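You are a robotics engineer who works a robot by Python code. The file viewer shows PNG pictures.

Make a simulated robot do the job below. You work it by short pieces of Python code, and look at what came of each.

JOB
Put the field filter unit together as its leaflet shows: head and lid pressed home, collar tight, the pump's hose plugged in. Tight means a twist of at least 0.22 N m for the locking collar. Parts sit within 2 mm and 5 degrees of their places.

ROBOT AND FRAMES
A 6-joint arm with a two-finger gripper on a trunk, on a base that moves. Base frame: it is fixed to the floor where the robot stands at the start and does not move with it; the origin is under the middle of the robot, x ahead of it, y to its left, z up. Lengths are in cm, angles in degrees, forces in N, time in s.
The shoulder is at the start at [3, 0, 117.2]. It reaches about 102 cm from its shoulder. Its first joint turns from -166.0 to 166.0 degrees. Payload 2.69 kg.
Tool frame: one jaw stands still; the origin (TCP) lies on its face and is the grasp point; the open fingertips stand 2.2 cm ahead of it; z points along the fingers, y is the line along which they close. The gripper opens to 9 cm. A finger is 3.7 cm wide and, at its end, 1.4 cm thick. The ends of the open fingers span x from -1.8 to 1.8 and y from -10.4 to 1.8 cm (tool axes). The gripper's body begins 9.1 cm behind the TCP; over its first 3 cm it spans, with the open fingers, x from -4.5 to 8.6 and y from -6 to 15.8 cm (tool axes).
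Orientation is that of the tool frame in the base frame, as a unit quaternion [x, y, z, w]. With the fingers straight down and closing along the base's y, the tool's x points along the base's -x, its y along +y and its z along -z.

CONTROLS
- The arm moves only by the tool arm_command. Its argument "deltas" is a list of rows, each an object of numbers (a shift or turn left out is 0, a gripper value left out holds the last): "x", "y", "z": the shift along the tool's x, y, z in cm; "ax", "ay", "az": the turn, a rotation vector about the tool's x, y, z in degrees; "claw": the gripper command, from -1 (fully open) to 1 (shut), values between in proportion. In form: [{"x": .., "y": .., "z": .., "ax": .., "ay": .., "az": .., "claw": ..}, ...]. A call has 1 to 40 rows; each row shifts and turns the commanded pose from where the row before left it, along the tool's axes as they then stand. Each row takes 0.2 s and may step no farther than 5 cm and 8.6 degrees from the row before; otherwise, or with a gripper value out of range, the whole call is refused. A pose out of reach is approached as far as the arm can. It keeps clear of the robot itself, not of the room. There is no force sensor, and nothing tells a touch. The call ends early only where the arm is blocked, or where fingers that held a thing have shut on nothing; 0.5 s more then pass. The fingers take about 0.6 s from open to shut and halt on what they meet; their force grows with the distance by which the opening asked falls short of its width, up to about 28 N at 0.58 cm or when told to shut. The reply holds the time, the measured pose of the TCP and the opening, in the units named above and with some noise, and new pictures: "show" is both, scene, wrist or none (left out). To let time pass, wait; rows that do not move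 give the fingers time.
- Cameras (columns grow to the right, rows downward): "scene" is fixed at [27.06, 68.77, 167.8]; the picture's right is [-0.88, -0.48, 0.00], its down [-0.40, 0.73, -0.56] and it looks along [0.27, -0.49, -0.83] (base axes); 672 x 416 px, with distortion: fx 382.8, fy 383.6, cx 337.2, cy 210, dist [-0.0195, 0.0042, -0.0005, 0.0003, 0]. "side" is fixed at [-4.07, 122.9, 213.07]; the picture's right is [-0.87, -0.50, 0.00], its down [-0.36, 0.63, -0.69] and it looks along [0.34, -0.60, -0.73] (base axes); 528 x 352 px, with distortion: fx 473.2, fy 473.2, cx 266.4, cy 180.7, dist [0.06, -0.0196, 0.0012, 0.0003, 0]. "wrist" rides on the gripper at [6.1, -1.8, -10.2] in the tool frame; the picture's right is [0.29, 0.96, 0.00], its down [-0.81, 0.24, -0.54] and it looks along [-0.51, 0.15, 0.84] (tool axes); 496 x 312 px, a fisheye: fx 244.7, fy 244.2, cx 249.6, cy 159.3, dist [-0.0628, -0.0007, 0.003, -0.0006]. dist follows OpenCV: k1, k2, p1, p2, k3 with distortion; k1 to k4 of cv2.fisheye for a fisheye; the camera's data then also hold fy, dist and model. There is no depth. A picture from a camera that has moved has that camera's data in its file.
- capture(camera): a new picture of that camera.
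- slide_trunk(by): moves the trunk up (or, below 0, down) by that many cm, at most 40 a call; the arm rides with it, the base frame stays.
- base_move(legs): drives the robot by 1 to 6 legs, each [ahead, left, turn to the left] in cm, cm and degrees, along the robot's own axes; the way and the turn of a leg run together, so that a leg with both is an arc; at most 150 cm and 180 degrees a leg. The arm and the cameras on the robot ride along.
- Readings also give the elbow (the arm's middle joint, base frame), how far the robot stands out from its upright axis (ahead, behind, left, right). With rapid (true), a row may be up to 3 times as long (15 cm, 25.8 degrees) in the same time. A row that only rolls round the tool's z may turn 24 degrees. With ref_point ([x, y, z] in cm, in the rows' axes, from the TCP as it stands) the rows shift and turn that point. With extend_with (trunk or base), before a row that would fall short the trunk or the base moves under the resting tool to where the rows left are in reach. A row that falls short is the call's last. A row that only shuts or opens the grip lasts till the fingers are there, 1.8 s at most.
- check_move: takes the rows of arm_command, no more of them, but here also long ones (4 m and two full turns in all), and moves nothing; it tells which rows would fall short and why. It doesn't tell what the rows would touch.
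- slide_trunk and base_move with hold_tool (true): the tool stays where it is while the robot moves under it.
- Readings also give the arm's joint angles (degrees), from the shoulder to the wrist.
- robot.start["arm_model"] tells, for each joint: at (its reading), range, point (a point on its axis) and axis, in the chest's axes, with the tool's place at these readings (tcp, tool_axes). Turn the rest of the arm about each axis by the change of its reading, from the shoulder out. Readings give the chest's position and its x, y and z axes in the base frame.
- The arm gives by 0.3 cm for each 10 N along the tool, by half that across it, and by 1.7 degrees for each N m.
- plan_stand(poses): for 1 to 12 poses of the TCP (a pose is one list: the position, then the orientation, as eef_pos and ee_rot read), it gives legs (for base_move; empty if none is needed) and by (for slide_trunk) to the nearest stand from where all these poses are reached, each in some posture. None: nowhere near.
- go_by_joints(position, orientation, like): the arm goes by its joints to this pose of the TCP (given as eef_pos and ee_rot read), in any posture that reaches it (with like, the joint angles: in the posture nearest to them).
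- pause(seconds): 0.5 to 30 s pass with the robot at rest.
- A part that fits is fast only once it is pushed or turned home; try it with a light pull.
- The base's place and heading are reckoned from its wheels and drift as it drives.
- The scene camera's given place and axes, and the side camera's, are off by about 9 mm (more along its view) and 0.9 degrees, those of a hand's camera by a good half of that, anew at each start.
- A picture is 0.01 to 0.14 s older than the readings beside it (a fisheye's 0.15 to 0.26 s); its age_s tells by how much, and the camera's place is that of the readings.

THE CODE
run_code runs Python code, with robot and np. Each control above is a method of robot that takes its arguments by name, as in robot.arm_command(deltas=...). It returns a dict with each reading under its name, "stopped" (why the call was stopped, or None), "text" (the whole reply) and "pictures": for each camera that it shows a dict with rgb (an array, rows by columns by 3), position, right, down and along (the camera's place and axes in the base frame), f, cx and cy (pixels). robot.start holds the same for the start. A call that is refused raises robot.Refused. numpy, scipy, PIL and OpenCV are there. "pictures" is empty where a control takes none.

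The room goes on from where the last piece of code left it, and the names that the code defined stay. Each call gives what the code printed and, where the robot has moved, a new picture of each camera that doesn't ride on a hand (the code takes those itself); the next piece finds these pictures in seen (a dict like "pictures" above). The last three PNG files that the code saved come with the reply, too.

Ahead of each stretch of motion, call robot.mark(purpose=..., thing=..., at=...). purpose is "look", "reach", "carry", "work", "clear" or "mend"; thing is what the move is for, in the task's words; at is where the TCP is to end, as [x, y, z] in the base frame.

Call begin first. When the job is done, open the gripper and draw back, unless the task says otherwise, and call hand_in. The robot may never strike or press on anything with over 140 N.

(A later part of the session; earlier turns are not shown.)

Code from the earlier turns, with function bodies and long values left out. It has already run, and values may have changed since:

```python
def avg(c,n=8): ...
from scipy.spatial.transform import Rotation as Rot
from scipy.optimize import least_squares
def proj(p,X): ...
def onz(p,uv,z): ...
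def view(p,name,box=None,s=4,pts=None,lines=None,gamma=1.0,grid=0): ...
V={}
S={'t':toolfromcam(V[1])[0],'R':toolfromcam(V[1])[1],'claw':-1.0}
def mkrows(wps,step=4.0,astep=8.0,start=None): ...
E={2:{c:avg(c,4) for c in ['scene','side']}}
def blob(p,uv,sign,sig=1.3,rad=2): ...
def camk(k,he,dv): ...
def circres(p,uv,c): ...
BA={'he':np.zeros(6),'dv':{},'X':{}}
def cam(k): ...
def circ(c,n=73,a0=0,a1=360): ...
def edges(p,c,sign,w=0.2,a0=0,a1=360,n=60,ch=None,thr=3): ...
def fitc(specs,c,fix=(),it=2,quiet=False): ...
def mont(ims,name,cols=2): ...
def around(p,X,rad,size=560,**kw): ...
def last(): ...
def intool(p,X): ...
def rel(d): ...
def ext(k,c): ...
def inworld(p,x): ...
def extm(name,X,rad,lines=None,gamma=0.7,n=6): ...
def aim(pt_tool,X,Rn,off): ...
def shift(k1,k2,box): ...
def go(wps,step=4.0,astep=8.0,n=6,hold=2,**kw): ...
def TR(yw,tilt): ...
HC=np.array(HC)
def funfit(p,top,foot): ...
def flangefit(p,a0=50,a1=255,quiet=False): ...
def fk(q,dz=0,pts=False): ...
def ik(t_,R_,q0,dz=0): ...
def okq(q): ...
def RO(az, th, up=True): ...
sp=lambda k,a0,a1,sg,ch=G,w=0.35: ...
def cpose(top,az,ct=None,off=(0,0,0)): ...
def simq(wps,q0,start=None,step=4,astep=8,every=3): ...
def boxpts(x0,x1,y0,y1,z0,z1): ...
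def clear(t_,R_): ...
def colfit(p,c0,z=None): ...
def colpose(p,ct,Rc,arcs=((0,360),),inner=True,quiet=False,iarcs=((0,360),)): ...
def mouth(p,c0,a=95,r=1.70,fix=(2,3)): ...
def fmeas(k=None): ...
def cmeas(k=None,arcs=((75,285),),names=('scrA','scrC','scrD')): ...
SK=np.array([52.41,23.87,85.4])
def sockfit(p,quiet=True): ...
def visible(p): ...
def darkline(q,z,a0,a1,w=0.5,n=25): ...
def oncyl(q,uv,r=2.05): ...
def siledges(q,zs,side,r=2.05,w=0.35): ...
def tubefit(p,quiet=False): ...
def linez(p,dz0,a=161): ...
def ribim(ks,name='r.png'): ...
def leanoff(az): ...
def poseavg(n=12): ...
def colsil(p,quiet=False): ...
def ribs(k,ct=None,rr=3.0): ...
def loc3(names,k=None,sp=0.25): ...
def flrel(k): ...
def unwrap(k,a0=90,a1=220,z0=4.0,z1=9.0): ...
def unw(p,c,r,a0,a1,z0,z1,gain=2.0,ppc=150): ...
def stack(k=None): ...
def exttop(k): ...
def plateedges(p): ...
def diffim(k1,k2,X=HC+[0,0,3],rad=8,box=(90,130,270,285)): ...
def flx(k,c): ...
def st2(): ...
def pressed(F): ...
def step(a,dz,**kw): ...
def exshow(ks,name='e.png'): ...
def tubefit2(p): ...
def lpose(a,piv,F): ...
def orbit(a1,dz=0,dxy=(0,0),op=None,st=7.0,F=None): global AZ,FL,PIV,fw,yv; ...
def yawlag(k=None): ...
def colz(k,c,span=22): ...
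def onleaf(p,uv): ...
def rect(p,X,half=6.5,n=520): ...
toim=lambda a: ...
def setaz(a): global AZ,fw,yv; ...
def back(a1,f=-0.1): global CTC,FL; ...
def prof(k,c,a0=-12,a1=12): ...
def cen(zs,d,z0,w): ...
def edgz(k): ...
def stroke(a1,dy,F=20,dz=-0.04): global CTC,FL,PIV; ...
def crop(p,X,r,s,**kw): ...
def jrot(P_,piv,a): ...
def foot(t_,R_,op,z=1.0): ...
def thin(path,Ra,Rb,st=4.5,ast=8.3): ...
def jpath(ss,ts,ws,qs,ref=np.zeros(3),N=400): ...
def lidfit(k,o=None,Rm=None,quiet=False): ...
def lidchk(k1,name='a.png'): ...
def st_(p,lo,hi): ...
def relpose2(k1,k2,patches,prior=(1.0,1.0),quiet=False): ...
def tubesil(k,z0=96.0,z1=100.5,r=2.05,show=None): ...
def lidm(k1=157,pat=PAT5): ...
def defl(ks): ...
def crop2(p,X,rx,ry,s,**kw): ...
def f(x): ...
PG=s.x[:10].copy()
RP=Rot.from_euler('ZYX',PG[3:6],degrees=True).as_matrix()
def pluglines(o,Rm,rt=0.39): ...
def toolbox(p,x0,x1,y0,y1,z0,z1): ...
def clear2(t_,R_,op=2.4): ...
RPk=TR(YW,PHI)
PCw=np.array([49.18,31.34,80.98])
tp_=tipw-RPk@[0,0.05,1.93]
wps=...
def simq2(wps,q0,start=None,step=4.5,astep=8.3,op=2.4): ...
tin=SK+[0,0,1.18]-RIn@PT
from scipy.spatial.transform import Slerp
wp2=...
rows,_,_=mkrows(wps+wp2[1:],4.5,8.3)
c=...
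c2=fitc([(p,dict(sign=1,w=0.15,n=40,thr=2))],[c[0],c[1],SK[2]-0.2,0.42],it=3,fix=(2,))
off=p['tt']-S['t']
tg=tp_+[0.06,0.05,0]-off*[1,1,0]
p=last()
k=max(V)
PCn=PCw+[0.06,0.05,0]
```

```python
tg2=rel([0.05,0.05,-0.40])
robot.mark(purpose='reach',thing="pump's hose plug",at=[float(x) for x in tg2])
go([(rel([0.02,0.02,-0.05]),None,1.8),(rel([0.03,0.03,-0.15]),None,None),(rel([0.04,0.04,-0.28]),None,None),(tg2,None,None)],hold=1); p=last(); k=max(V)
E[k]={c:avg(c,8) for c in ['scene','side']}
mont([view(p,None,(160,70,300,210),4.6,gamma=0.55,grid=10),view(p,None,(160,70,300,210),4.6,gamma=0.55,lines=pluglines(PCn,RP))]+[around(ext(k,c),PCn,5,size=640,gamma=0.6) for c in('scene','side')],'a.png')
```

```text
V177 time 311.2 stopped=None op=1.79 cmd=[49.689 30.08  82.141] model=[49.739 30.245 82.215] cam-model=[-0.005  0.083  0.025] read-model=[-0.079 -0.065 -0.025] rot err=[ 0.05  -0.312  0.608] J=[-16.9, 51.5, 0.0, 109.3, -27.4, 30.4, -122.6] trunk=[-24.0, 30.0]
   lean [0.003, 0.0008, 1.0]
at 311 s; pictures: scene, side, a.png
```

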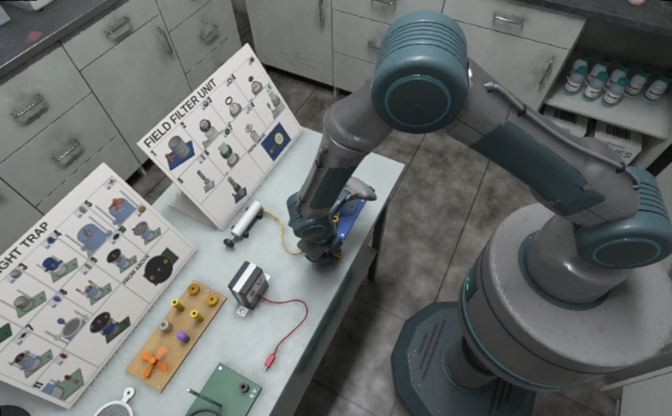

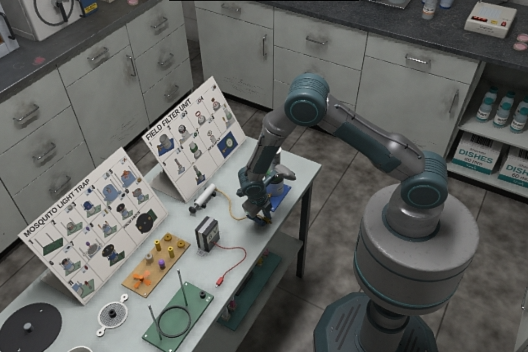

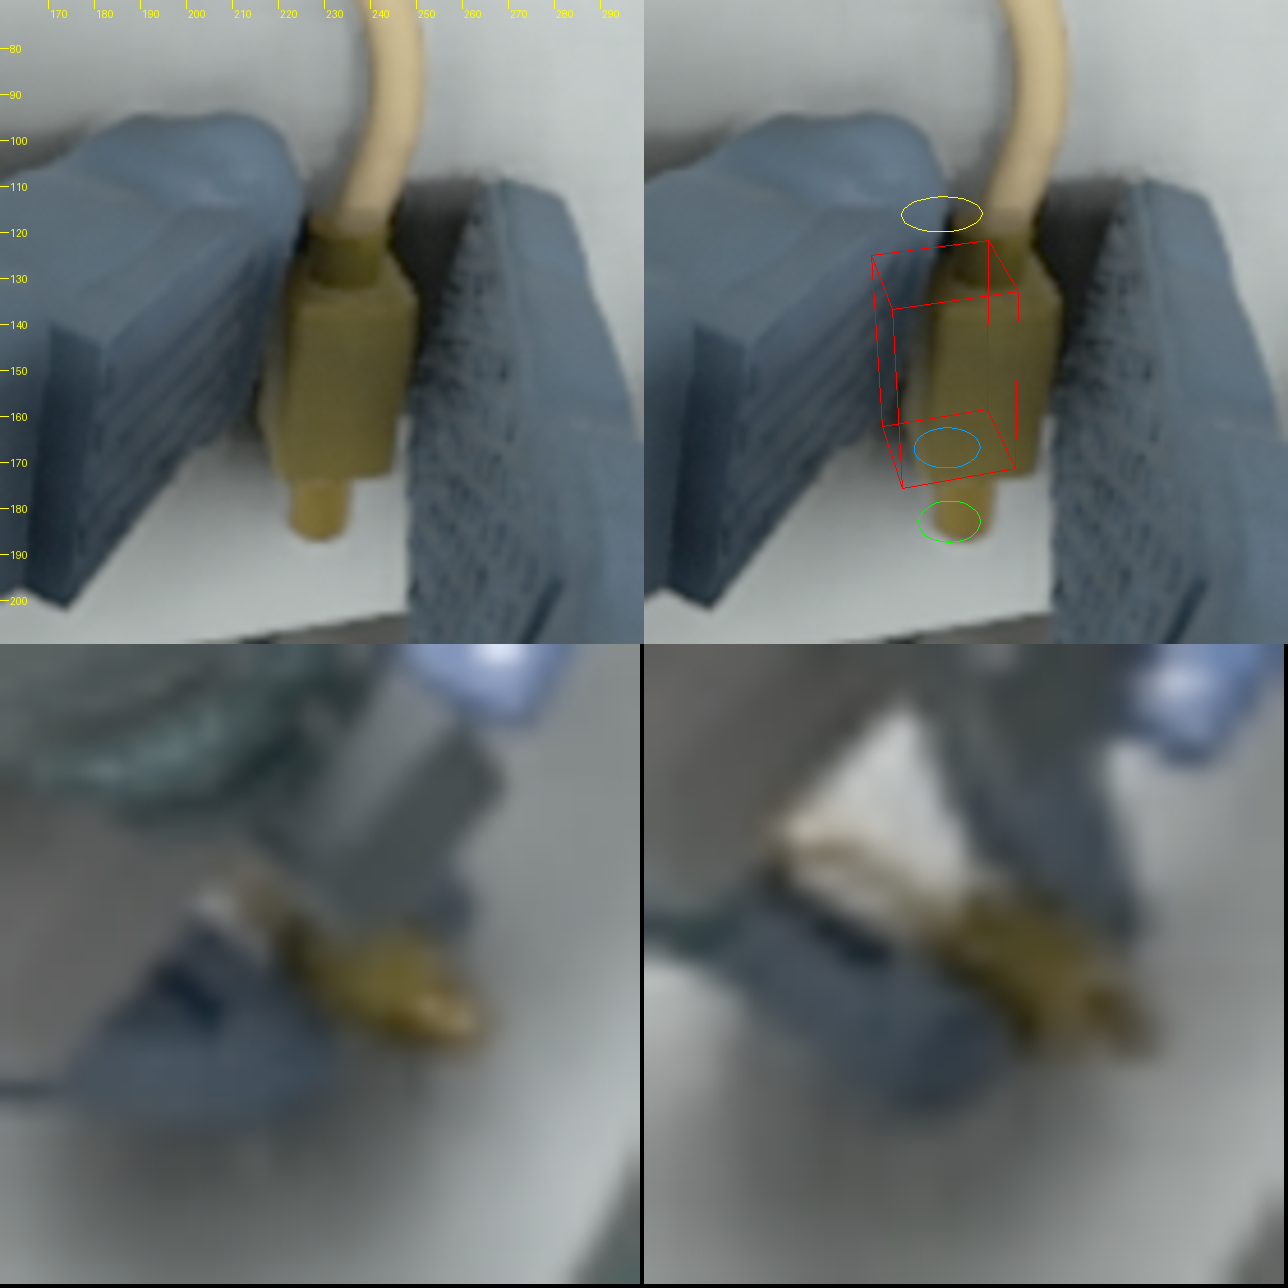

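```python
go([(rel([0,0,0]),None,0.95)],hold=1); p=last(); k=max(V)
E[k]={c:avg(c,8) for c in ['scene','side']}
mont([view(p,None,(160,70,300,210),4.6,gamma=0.55,grid=10),view(st_(p,10,110),None,(200,110,280,195),7.6,gamma=0.8,grid=10)]+[around(ext(k,c),PCn,5,size=640,gamma=0.6) for c in('scene','side')],'a.png')
```

```text
V178 time 312.1 stopped=None op=1.37 cmd=[49.689 30.08  82.141] model=[49.764 30.253 82.199] cam-model=[-0.033  0.111  0.111] read-model=[-0.144 -0.063 -0.059] rot err=[ 0.05  -0.072  0.721] J=[-16.9, 51.5, 0.0, 109.3, -27.2, 30.5, -122.9] trunk=[-24.0, 30.0]
   lean [0.0033, 0.0009, 1.0]
at 312 s; pictures: scene, side, a.png
```

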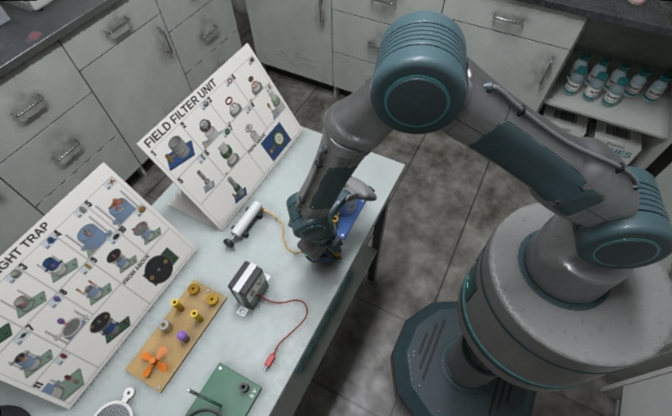

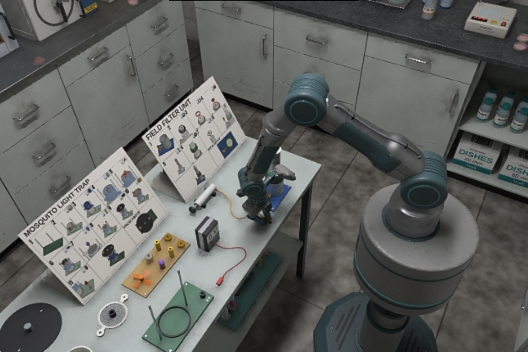

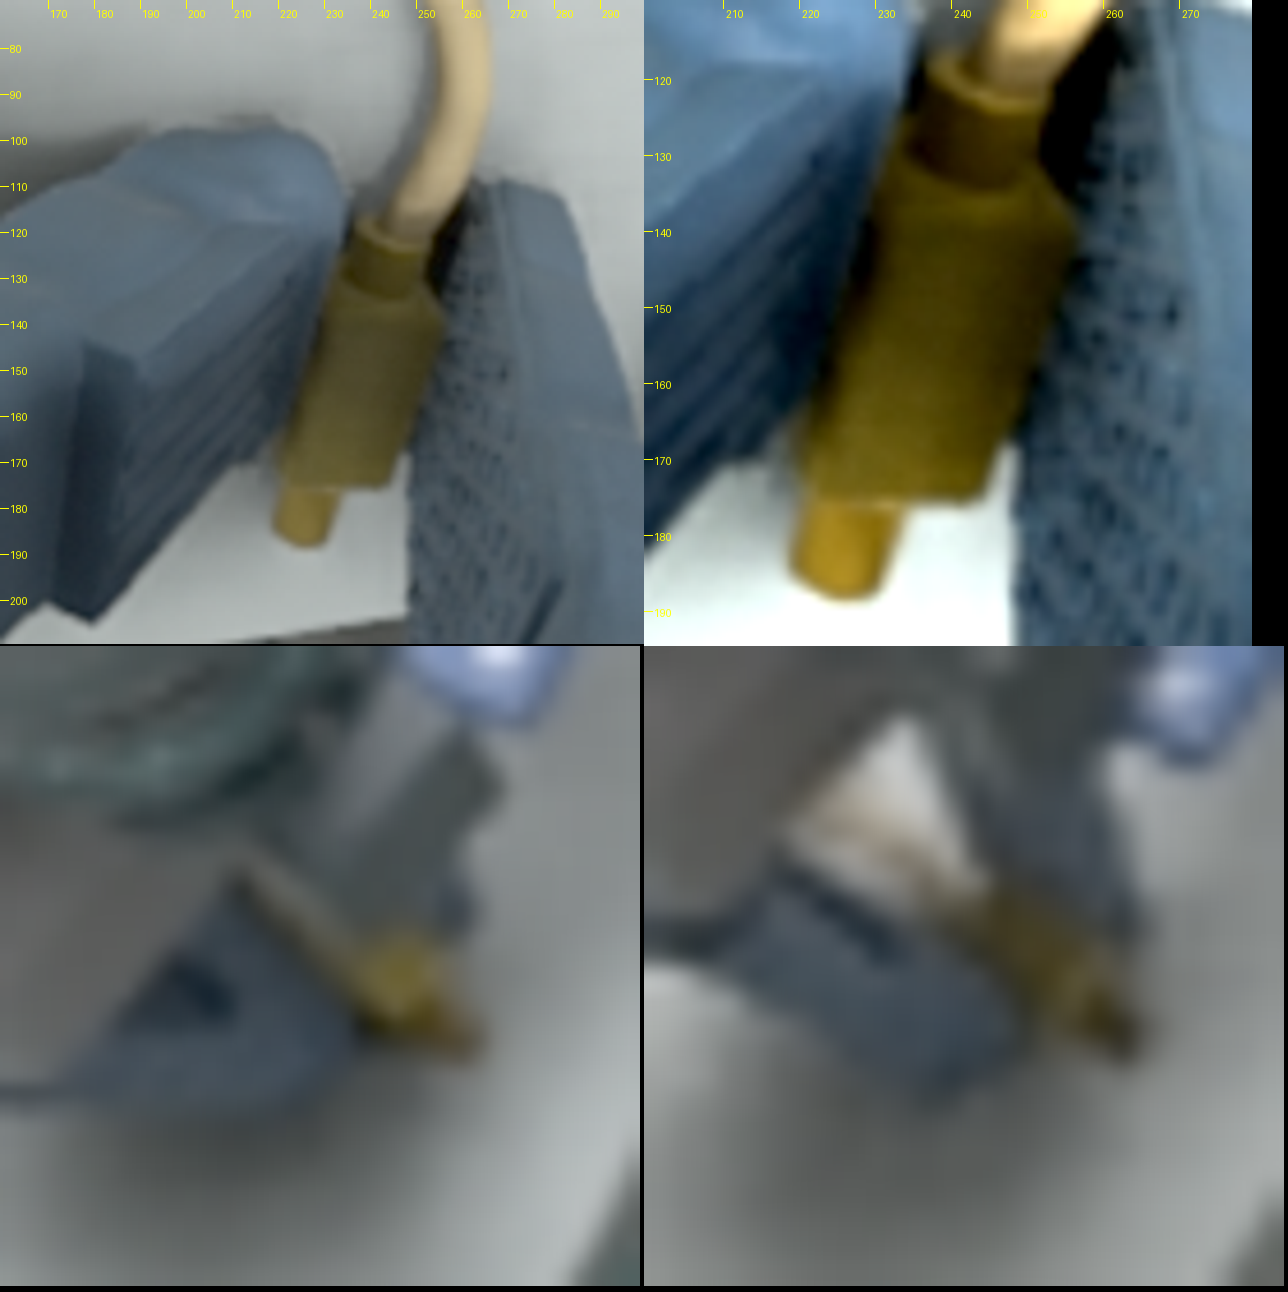

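```python
robot.mark(purpose='carry',thing="pump's hose plug",at=[float(x) for x in tin])
go([(rel([0,0,0.8]),None,None),(rel([-0.1,0,2.8]),None,None)],hold=0); p=last(); k=max(V)
print(np.diff(shift(178,k,(226,112,256,192)),axis=0))
mont([view(st_(cam(j),10,130),None,(200,105,280,200),8,gamma=0.8,grid=10) for j in (178,k)],'a.png')
```

```text
V179 time 313.0 stopped=None op=1.37 cmd=[49.589 30.08  84.941] model=[49.648 30.239 85.011] cam-model=[-0.121  0.087 -0.086] read-model=[-0.198 -0.099  0.039] rot err=[ 0.109 -0.092  0.783] J=[-16.8, 47.9, 0.0, 110.8, -25.7, 32.4, -124.8] trunk=[-24.0, 30.0]
   lean [0.0031, 0.0007, 1.0]
[[-4.041 -2.007]]
at 313 s; pictures: scene, side, a.png
```

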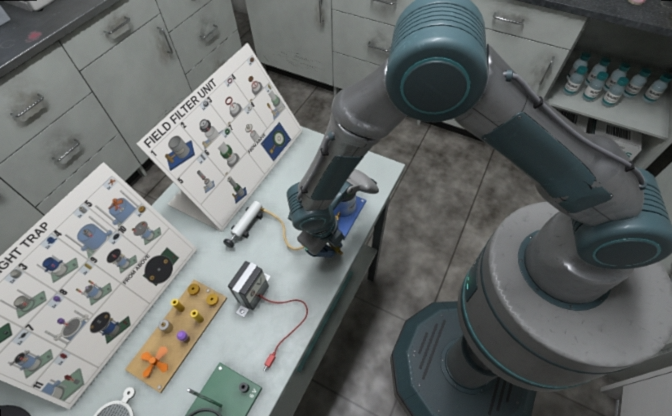

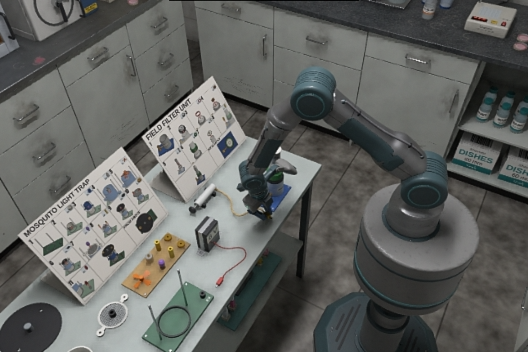

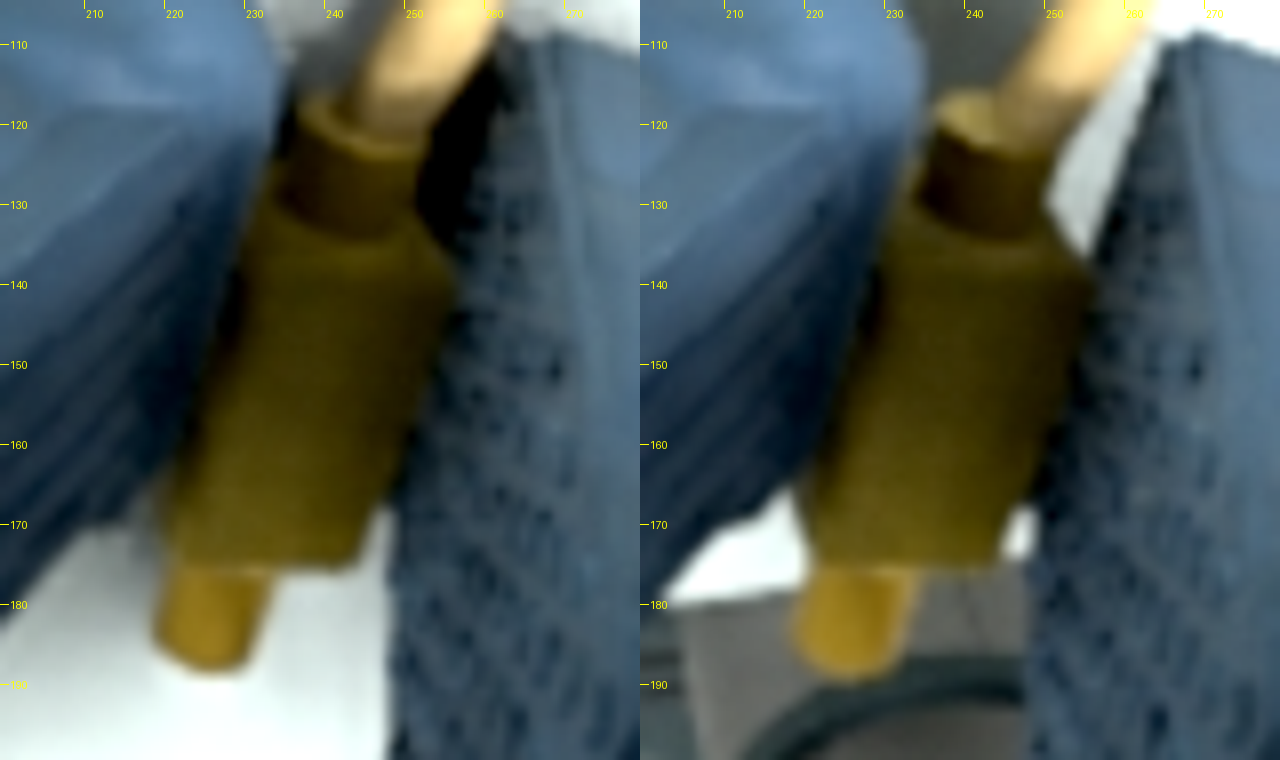

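```python
p=cam(178); PG[6:10]=[2.35,1.33,1.33,1.15]
ob={(1,1,1):(243.9,176.2),(1,-1,1):(220.8,175.3),(-1,1,1):(257,138.3),'t':(224.7,185.0),'b':(245.3,119.3)}
def ppt(n): return np.array([PG[6]/2+PG[9],0,0]) if n=='t' else np.array([-PG[6]/2-0.62,0,0]) if n=='b' else np.array(n)*PG[6:9]/2
def f(x):
    Rp=Rot.from_euler('ZYX',x[3:6],degrees=True).as_matrix()
    return np.r_[np.concatenate([(proj(p,x[:3]+Rp@ppt(n))[0]-u)/0.5 for n,u in ob.items()]),(x[2]-80.98)/0.1,x[4]/1.0,x[5]/3]
s=least_squares(f,[49.2,31,81,164,0,0]); print(s.x,s.fun.round(1))
Rp=Rot.from_euler('ZYX',s.x[3:6],degrees=True).as_matrix(); PT=intool(p,s.x[:3]); RPT=p['Rt'].T@Rp; print(PT,RPT.round(3),'tip',PT+RPT@ppt('t'))
view(st_(p,10,130),'a.png',(200,105,280,200),9,gamma=0.8,grid=10,lines=pluglines(s.x[:3],Rp,0.35))
```

```text
[ 49.108  30.87   81.027 164.374  -1.437  -1.624] [ 0.6  0.5 -0.6 -0.4  1.1  0.5  0.  -1.2 -1.1  0.4  0.5 -1.4 -0.5]
[-0.784 -0.715  1.038] [[-1.    -0.007  0.026]
 [ 0.001  0.953  0.302]
 [-0.027  0.302 -0.953]] tip [-3.108 -0.712  0.975]
at 313 s; pictures: a.png
```

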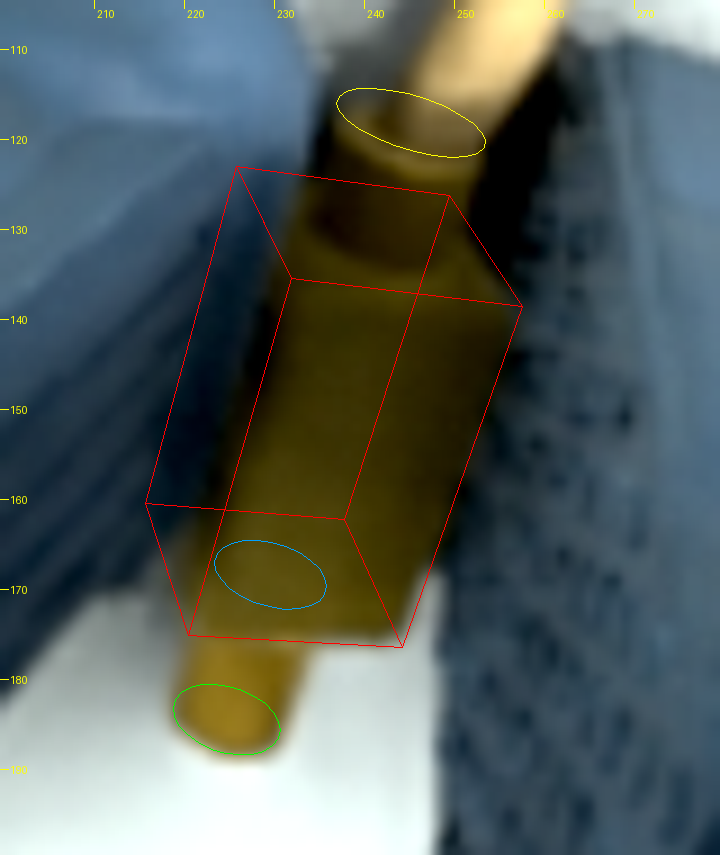

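```python
PTT=np.array([-3.12,-0.71,1.02]); PT=np.array([-0.79,-0.715,1.05]); RPT=np.array([[-1,0,0],[0,0.956,0.292],[0,0.292,-0.956]])
RIn=RO(163,90); tin=aim(PTT,SK+[0,0.1,1.2],RIn,np.array([0.25,0.0,0.1])); print(tin)
sl=Slerp([0,1],Rot.from_matrix([S['R'],RIn]))
wp2=[(tp_+[-0.5,0,6],sl(0.25).as_matrix(),None),(np.array([50,27.5,90.5]),sl(0.7).as_matrix(),None),(tin+[-0.1,0.8,0.5],RIn,None),(tin,RIn,None)]
simq2(wp2,V[179]['r']['joint angles'],op=1.37); rows,_,_=mkrows(wp2,4.5,8.3); ck=robot.check_move(deltas=rows)['text']; print(ck); assert 'every row' in ck
robot.mark(purpose='carry',thing="pump's hose plug",at=[float(x) for x in tin+[0,0,-2.3]])
go(wp2,step=4.5,astep=8.3,hold=2); k=max(V); p=last()
view(p,'w.png',s=2.5,gamma=0.8,lines=pluglines(inworld(p,PT),p['Rt']@RPT,0.35)+[circ(np.r_[SK,0.9])],pts=[BA['X'][n] for n in('scrA','scrC','scrD')])
extm('e.png',SK+[0,0,2],6); print('tip-SK',inworld(p,PTT)-SK)
```

```text
[50.977 23.589 89.62 ]
0 [49.4 30.1 86.2] [ -18.   45.    0.  115.  -39.   27. -109.] True op 1.4 clear tower,socket,table [3.3 3.  3.5]
1 [49.3 30.1 87.4] [-20.  43.   0. 121. -59.  24. -87.] True op 1.4 clear tower,socket,table [4.9 3.2 4.6]
2 [49.1 30.2 88.6] [-22.  41.   0. 126. -83.  24. -62.] True op 1.4 clear tower,socket,table [6.4 3.9 5.7]
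3 [49.3 29.6 89. ] [ -23.   41.    0.  130. -106.   29.  -37.] True op 1.4 clear tower,socket,table [6.6 4.  6. ]
4 [49.5 29.1 89.4] [ -25.   42.    0.  134. -120.   38.  -20.] True op 1.4 clear tower,socket,table [6.1 4.  6.4]
5 [49.6 28.6 89.7] [ -26.   45.    0.  137. -128.   49.   -9.] True op 1.4 clear tower,socket,table [5.6 3.8 6.7]
6 [49.8 28.  90.1] [ -26.   48.    0.  139. -133.   60.   -1.] True op 1.4 clear tower,socket,table [5.2 3.4 7.2]
7 [50.  27.5 90.5] [ -27.   53.    0.  140. -135.   72.    5.] True op 1.4 clear tower,socket,table [4.9 3.2 7.7]
8 [50.2 26.7 90.4] [ -26.   58.    0.  139. -137.   82.    9.] True op 1.4 clear tower,socket,table [4.1 2.8 7.7]
9 [50.4 25.9 90.3] [ -25.   63.    0.  138. -138.   92.   12.] True op 1.4 clear tower,socket,table [3.3 2.7 7.5]
10 [50.7 25.2 90.2] [ -23.   68.    0.  136. -138.  102.   15.] True op 1.4 clear tower,socket,table [2.4 2.7 5.9]
11 [50.9 24.4 90.1] [ -21.   73.    0.  133. -139.  110.   17.] True op 1.4 clear tower,socket,table [1.6 2.9 4.3]
12 [51.  23.6 89.6] [ -19.   74.    0.  133. -141.  111.   17.] True op 1.4 clear tower,socket,table [0.8 2.4 3.8]
every row is in reach
V180 time 316.0 stopped=None op=1.37 cmd=[50.977 23.589 89.62 ] model=[51.036 23.761 89.694] cam-model=[-0.158  0.11   0.031] read-model=[-0.146 -0.111 -0.114] rot err=[-0.019 -0.391  0.597] J=[-19.0, 73.9, 0.0, 133.6, -141.1, 112.6, 17.0] trunk=[-24.0, 30.0]
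   lean [0.0031, 0.0008, 1.0]
tip-SK [-0.205  0.305  1.188]
at 316 s; pictures: scene, side, w.png, e.png
```

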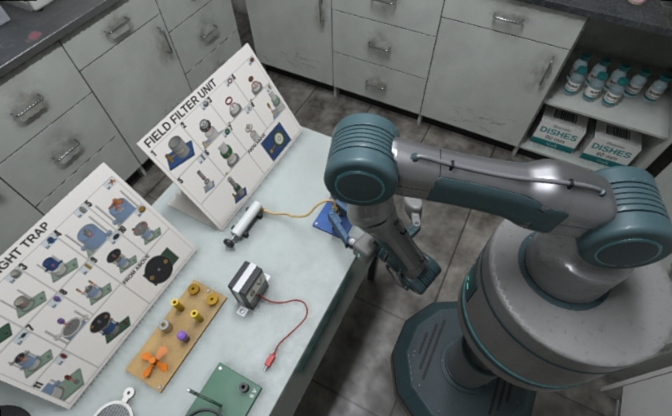

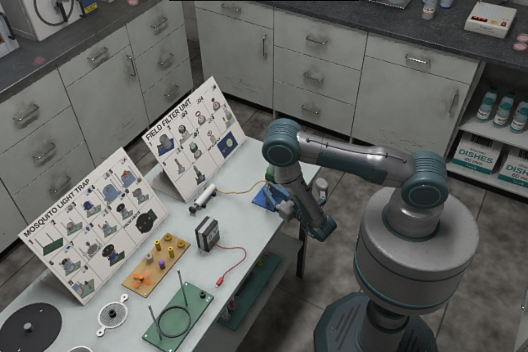

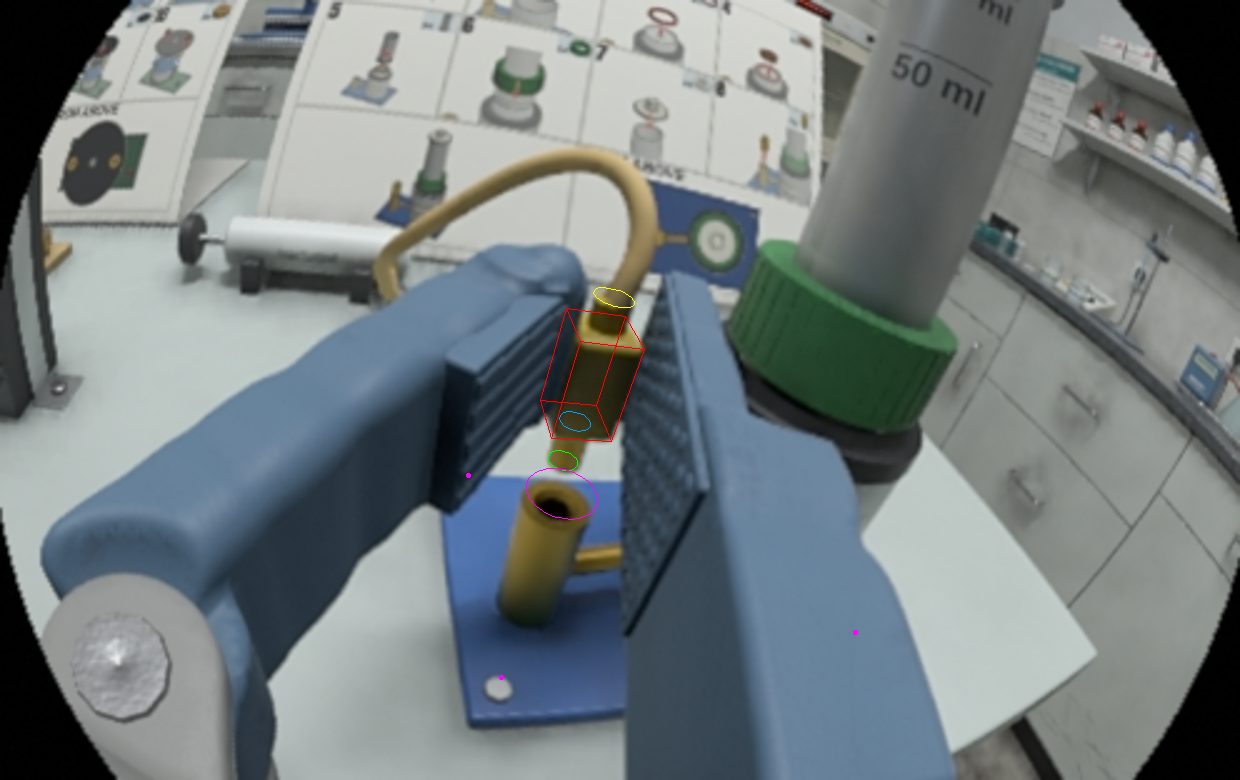

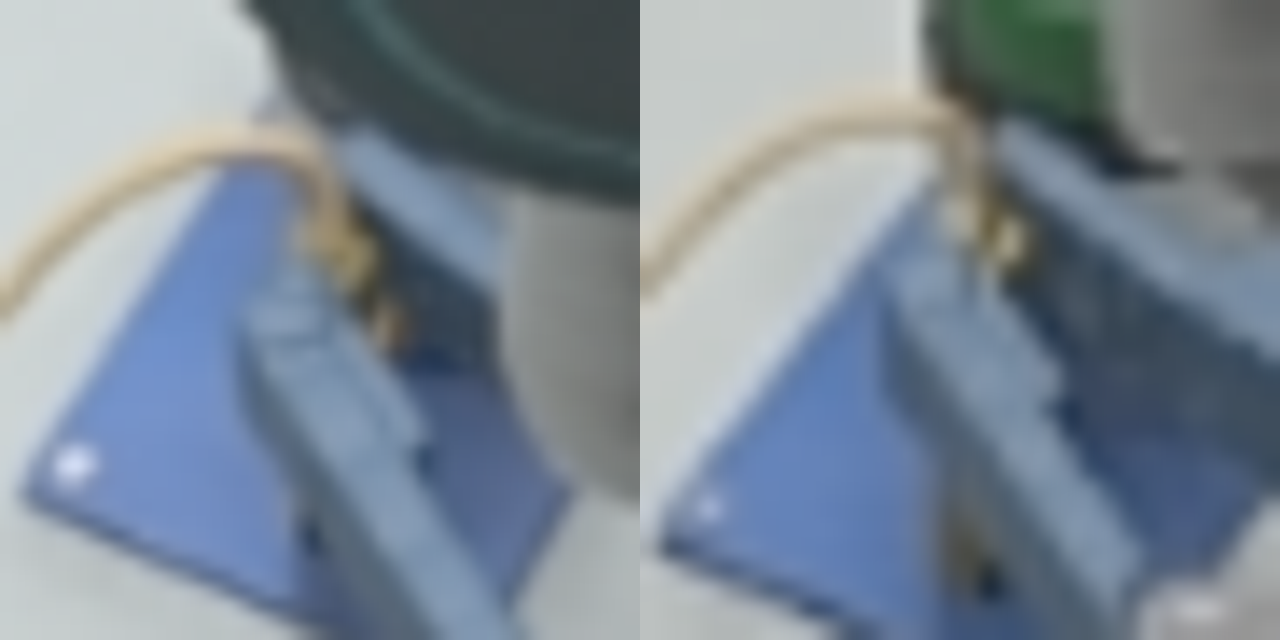

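```python
import inspect
print(max(V), V[180].keys(), list(BA['X'].keys()))
p=last()
view(p,'a.png',s=2.5,grid=20)
view(p,'b.png',box=(170,130,300,300),s=6,grid=10)
```

```text
180 dict_keys(['position', 'right', 'down', 'along', 'f', 'cx', 'cy', 'fy', 'dist', 'model', 'age_s', 'rgb', 't', 'R', 'op', 'r', 'tc', 'Rc', 'tr', 'tm']) ['cup', 'disc', 'fl1', 'funtop', 'gs1', 'gs2', 'gs3', 'gsock', 'head', 'hole', 'nut1', 'nut2', 'ring', 'scrA', 'scrB', 'scrC', 'scrD', 'sock', 'sp1', 'sp2', 'ws1', 'ws2']
at 316 s; pictures: a.png, b.png
```

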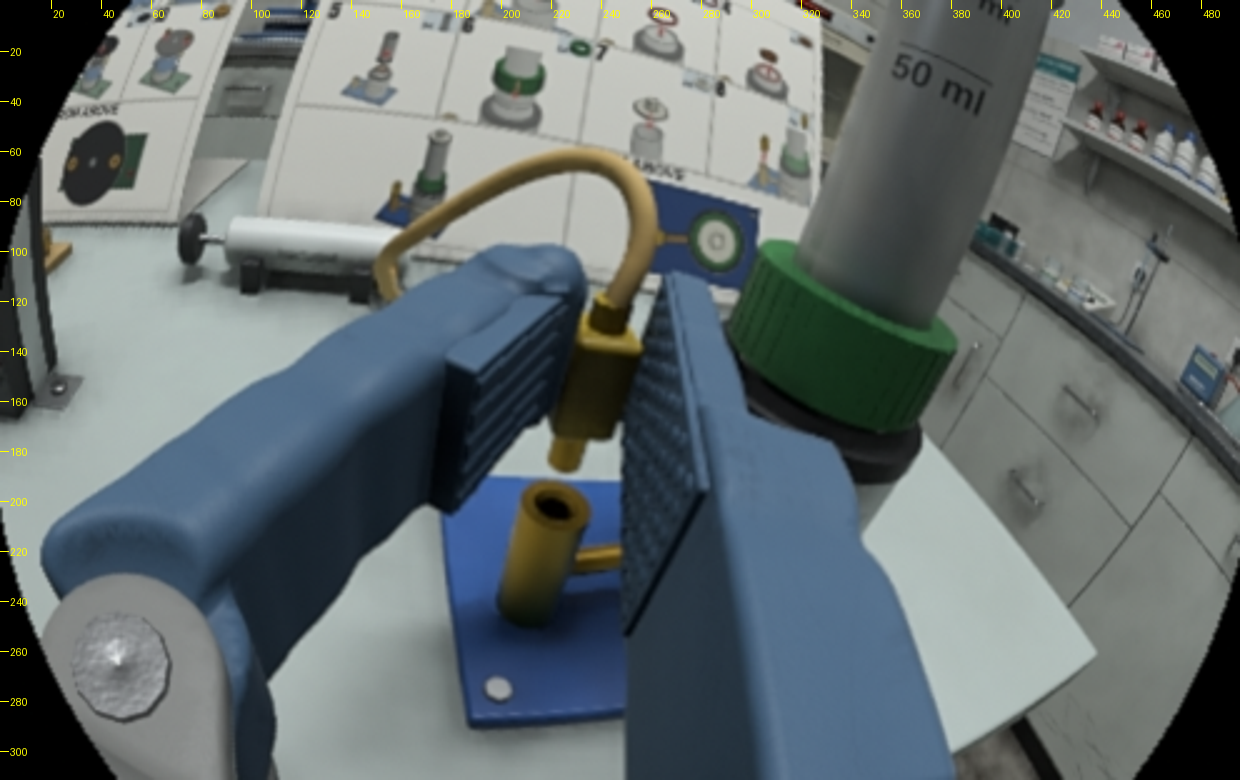

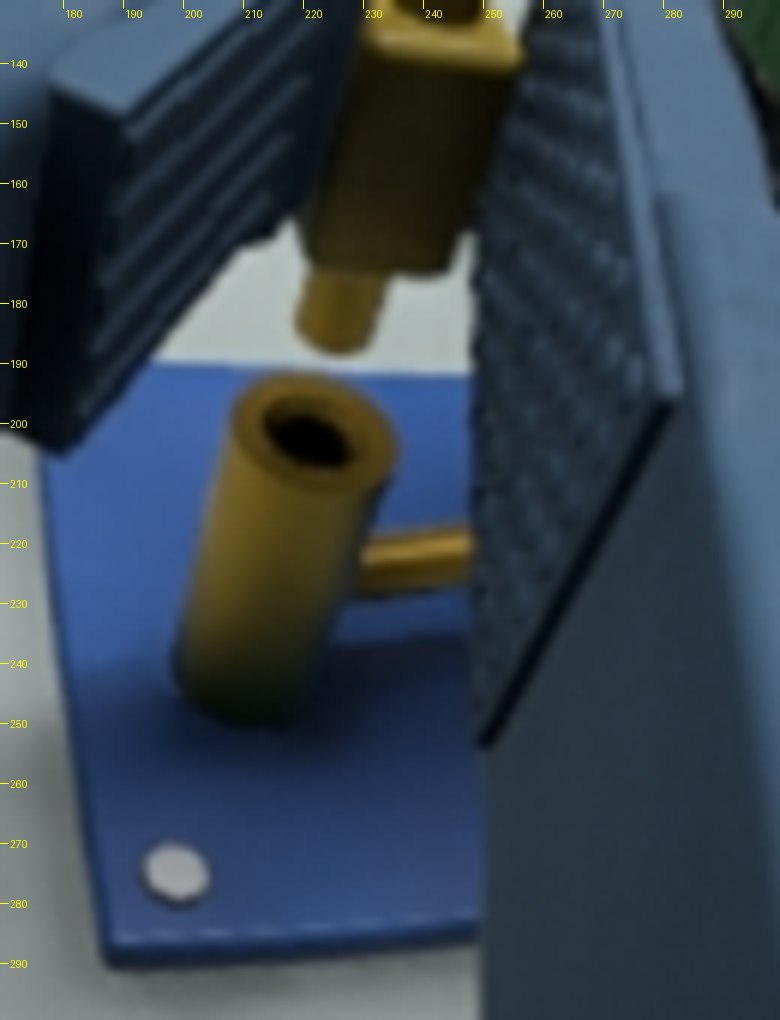

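```python
def sockloc(k,u0=None,rp=0.15,quiet=False):
    d=BA['dv'].get(k,BA['dv'].get(k-1,np.zeros(6))*[1,1,1,0,0,0]).copy()
    p=camk(k,BA['he'],d)
    uD=proj(p,BA['X']['scrD'])[0]; sg=0.36*245/np.linalg.norm(BA['X']['scrD']-p['position'])*0.58
    uD=blob(p,uD,1,sg,7)
    c=np.r_[SK,0.9] if u0 is None else np.r_[onz(p,np.array(u0,float),SK[2]),0.9]
    for _ in range(3):
        uv=edges(p,c,sign=-1,w=0.25,a0=-100,a1=70,n=30,ch=(1,0.5,-1.5),thr=2)
        s=least_squares(lambda x:circres(p,uv,np.r_[x[:2],SK[2],x[2]]),[c[0],c[1],c[3]],loss='cauchy',f_scale=0.3); c=np.r_[s.x[:2],SK[2],s.x[2]]
    def f(d_):
        q=camk(k,BA['he'],d_); return np.r_[(proj(q,BA['X']['scrD'])[0]-uD)/0.15,circres(q,uv,np.r_[SK,d_r[0]])/0.5,d_[:3]/0.5,d_[3:]/rp]
    d_r=[0.9]
    s=least_squares(f,d); BA['dv'][k]=s.x; q=cam(k)
    if not quiet: print('circle',c,'d',s.x,'tt',q['tt'],'res',(s.fun[:2]*0.15).round(2),np.abs(s.fun[2:-6]*0.5).mean().round(2),'tip-SK',inworld(q,PTT)-SK)
    return q,uv
q,uv=sockloc(180,(221.7,201.5))
L=pluglines(inworld(q,PT),q['Rt']@RPT,0.35)+[circ(np.r_[SK,0.9]),circ(np.r_[SK,0.53]),circ(np.r_[SK[:2],81.2,0.9])]
view(q,'b.png',box=(170,120,300,300),s=6,grid=10,lines=L,pts=list(uv)+[BA['X']['scrD']])
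L2=[circ(np.r_[HC[:2],92.19,3.0]),circ(np.r_[HC[:2],89.82,3.0]),circ(np.r_[HC[:2],87.75,3.5]),circ(np.r_[HC[:2],95,2.05]),circ(np.r_[HC[:2],98,2.05])]
view(q,'a.png',box=(270,0,440,230),s=5,grid=10,lines=L2)
print(BA['X']['sock'],BA['X']['scrD'], q['Rt']@RPT)
```

```text
circle [51.955 24.12  85.4    0.858] d [ 0.101 -0.099  0.357  0.204 -0.086 -0.201] tt [51.106 23.684 90.057] res [-0.22 -0.07] 0.15 tip-SK [-0.098  0.213  1.548]
[52.409 23.874 85.403] [49.509 25.241 81.352] [[ 0.008  0.007 -1.   ]
 [ 0.003 -1.    -0.007]
 [-1.    -0.003 -0.008]]
at 316 s; pictures: b.png, a.png
```

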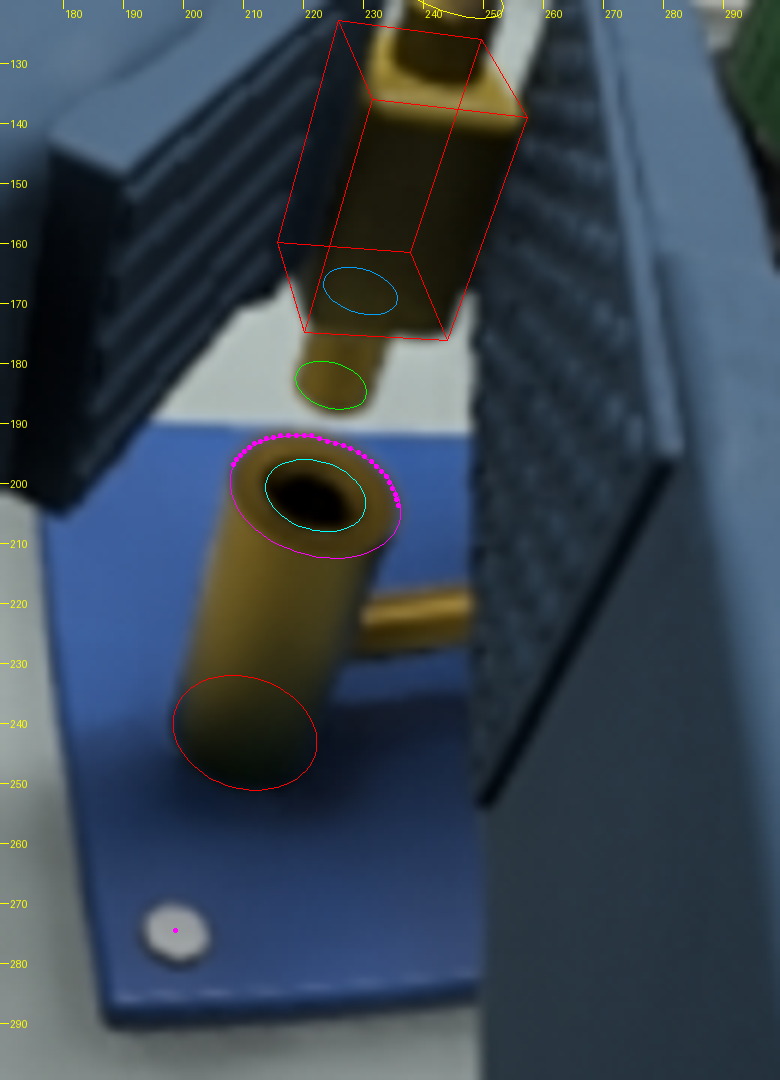

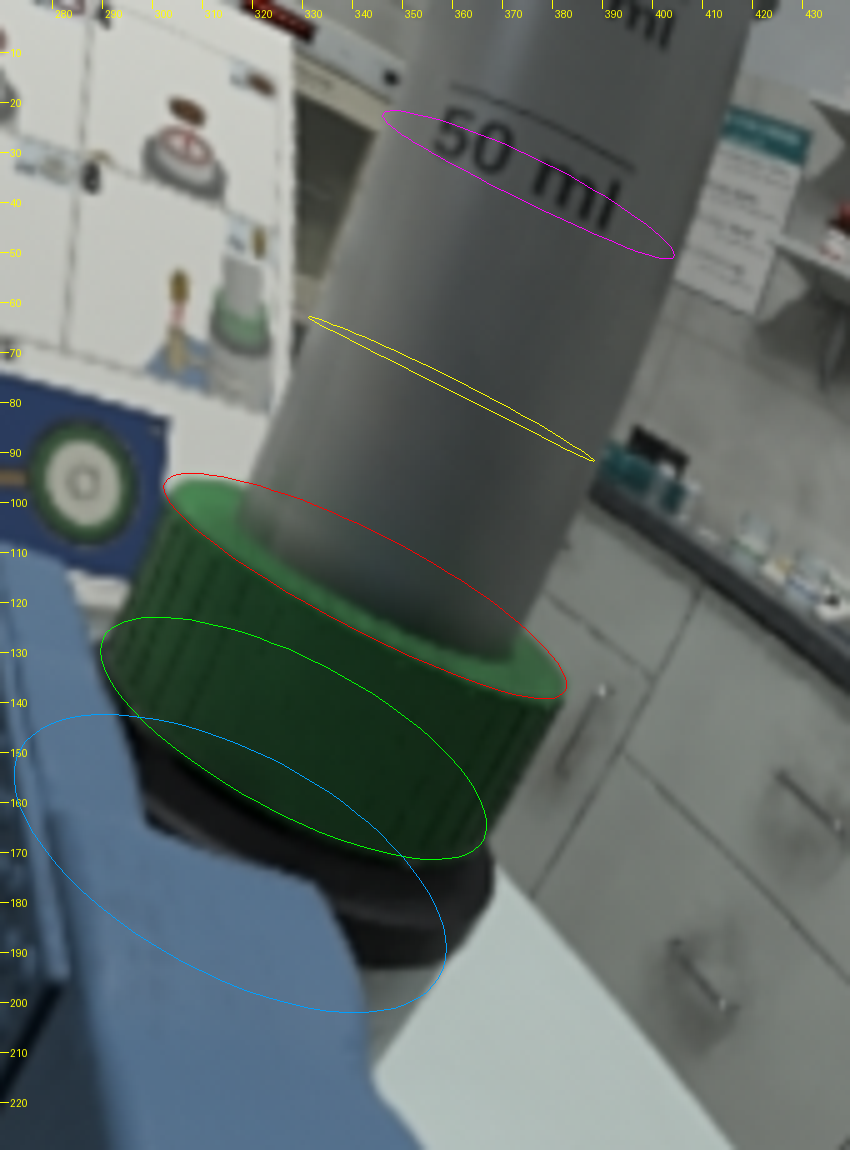

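```python
robot.mark(purpose="carry",thing="pump's hose plug",at=[51.2,23.52,88.8])
t1=S['t']+[0.10,-0.16,-1.25]
print(clear2(q['tt']+[0.1,-0.16,-2.8],RIn,1.4))
print(robot.check_move(deltas=mkrows([(t1,None),(t1+[0,0,-2.3],None)])[0])['text'][:400])
go([(t1,None,None,0.45)],hold=3,n=10)
q,uv=sockloc(max(V))
def ov(k,name='b.png',box=(185,150,265,250),s=9):
    q=cam(k); L=pluglines(inworld(q,PT),q['Rt']@RPT,0.35)[:3]+[circ(np.r_[SK,0.88]),circ(np.r_[SK,0.53]),circ(np.r_[SK[:2],81.2,0.88])]
    mont([view(q,None,box=box,s=s,grid=10,gamma=0.8),view(q,None,box=box,s=s,grid=10,lines=L,gamma=0.8)],name)
ov(max(V))
```

```text
[0.7 0.  1.5]
every row is in reach
V181 time 317.3 stopped=None op=1.37 cmd=[51.077 23.429 88.37 ] model=[51.136 23.6   88.444] cam-model=[-0.122  0.067 -0.108] read-model=[-0.056 -0.11  -0.084] rot err=[-0.088 -0.241  0.62 ] J=[-18.5, 75.8, 0.0, 131.9, -141.6, 112.9, 16.9] trunk=[-24.0, 30.0]
   lean [0.0031, 0.0008, 1.0]
circle [52.497 23.845 85.4    0.875] d [ 0.163 -0.127  0.227  0.228 -0.058 -0.234] tt [51.274 23.486 88.65 ] res [-0.22 -0.13] 0.67 tip-SK [0.061 0.012 0.137]
at 317 s; pictures: scene, side, b.png
```

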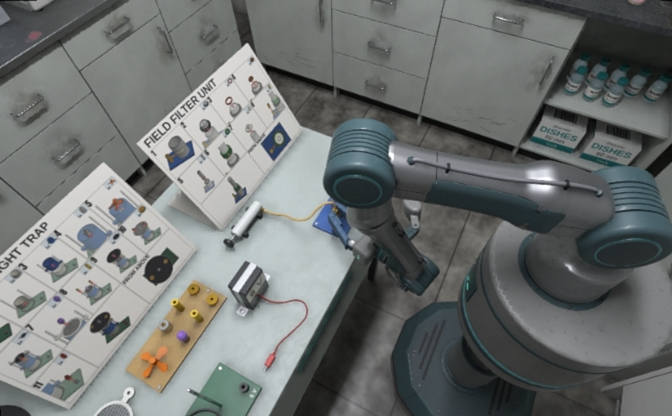

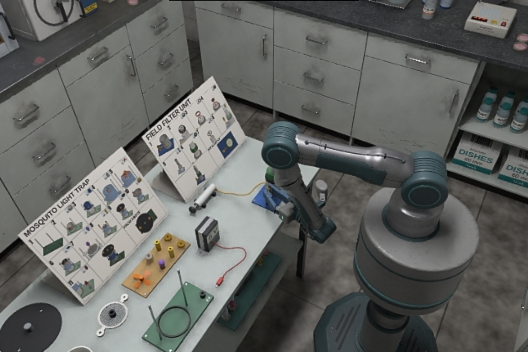

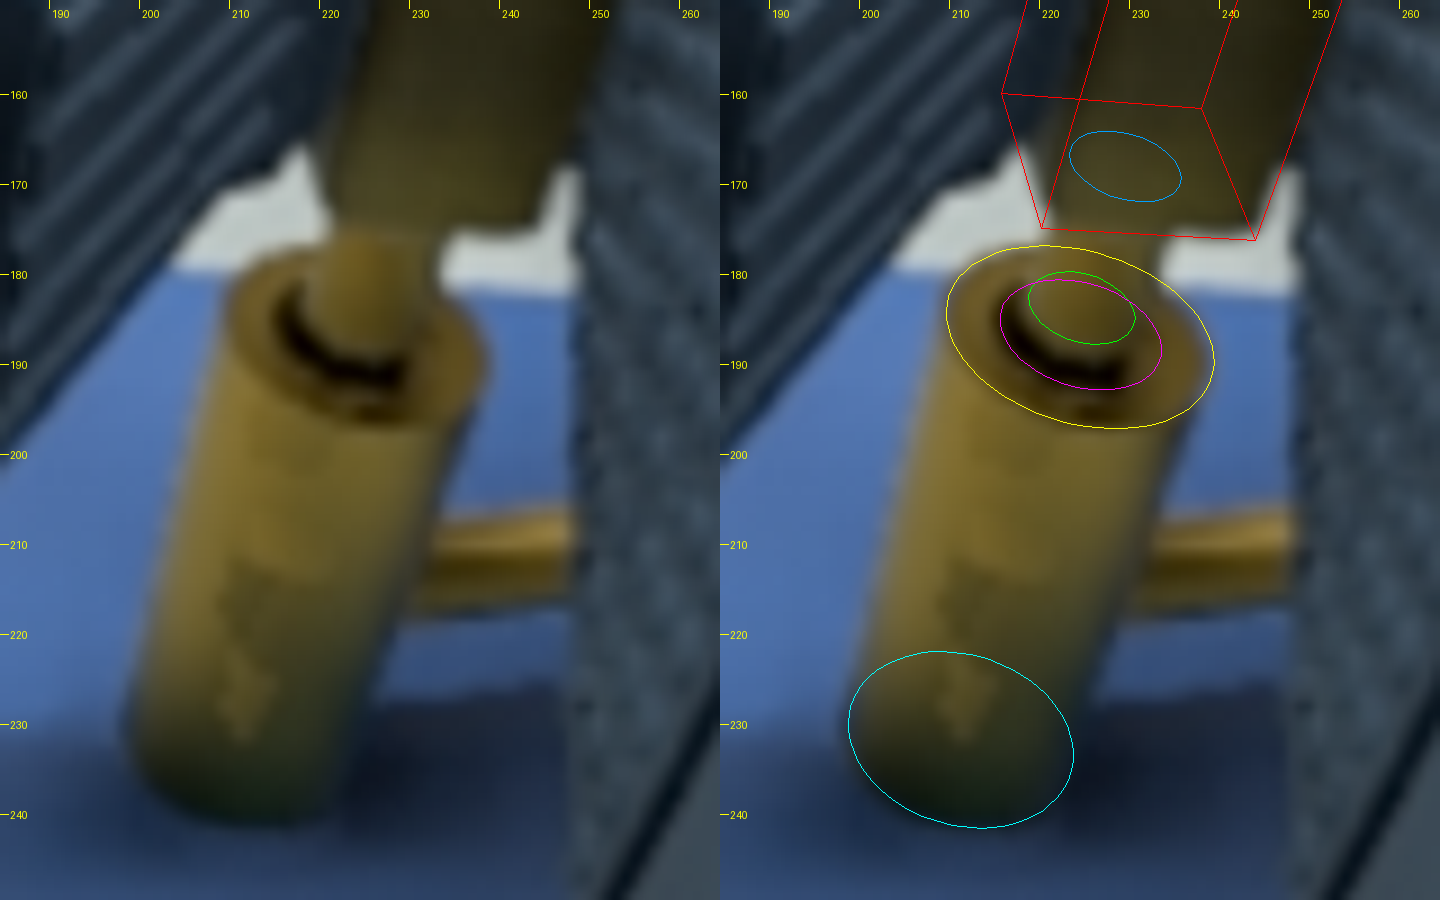

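```python
robot.mark(purpose="work",thing="pump's hose plug",at=[51.2,23.5,87.3])
go([(S['t']+[-0.04,0.02,-0.12],None),(S['t']+[-0.05,0.02,-0.55],None,None,0.2)],hold=3,n=10)
k=max(V)
PAT=[((184,255,212,282),81.3),((178,268,200,292),81.2),((228,203,247,222),83.0),((345,15,400,50),98.0)]
view(cam(181),'a.png',s=2.5,grid=20)
print(shift(181,k,(228,118,260,150)), shift(181,k,(184,255,212,282)))
q,uv=sockloc(k); ov(k)
```

```text
V182 time 319.1 stopped=None op=1.34 cmd=[51.027 23.449 87.82 ] model=[51.068 23.584 87.905] cam-model=[-0.012  0.01   0.165] read-model=[-0.048 -0.014  0.125] rot err=[-0.146 -0.483  0.455] J=[-18.7, 76.5, 0.0, 131.2, -141.1, 113.0, 17.0] trunk=[-24.0, 30.0]
   lean [0.0029, 0.0004, 1.0]
(array([243.5, 133.5]), array([243.904, 133.352])) (array([197.5, 268. ]), array([198.639, 265.615]))
circle [52.143 23.889 85.4    0.863] d [ 0.14  -0.021  0.497  0.078 -0.054 -0.083] tt [51.206 23.566 88.435] res [-0.09 -0.01] 0.44 tip-SK [ 0.005  0.08  -0.074]
at 319 s; pictures: scene, side, a.png, b.png
```

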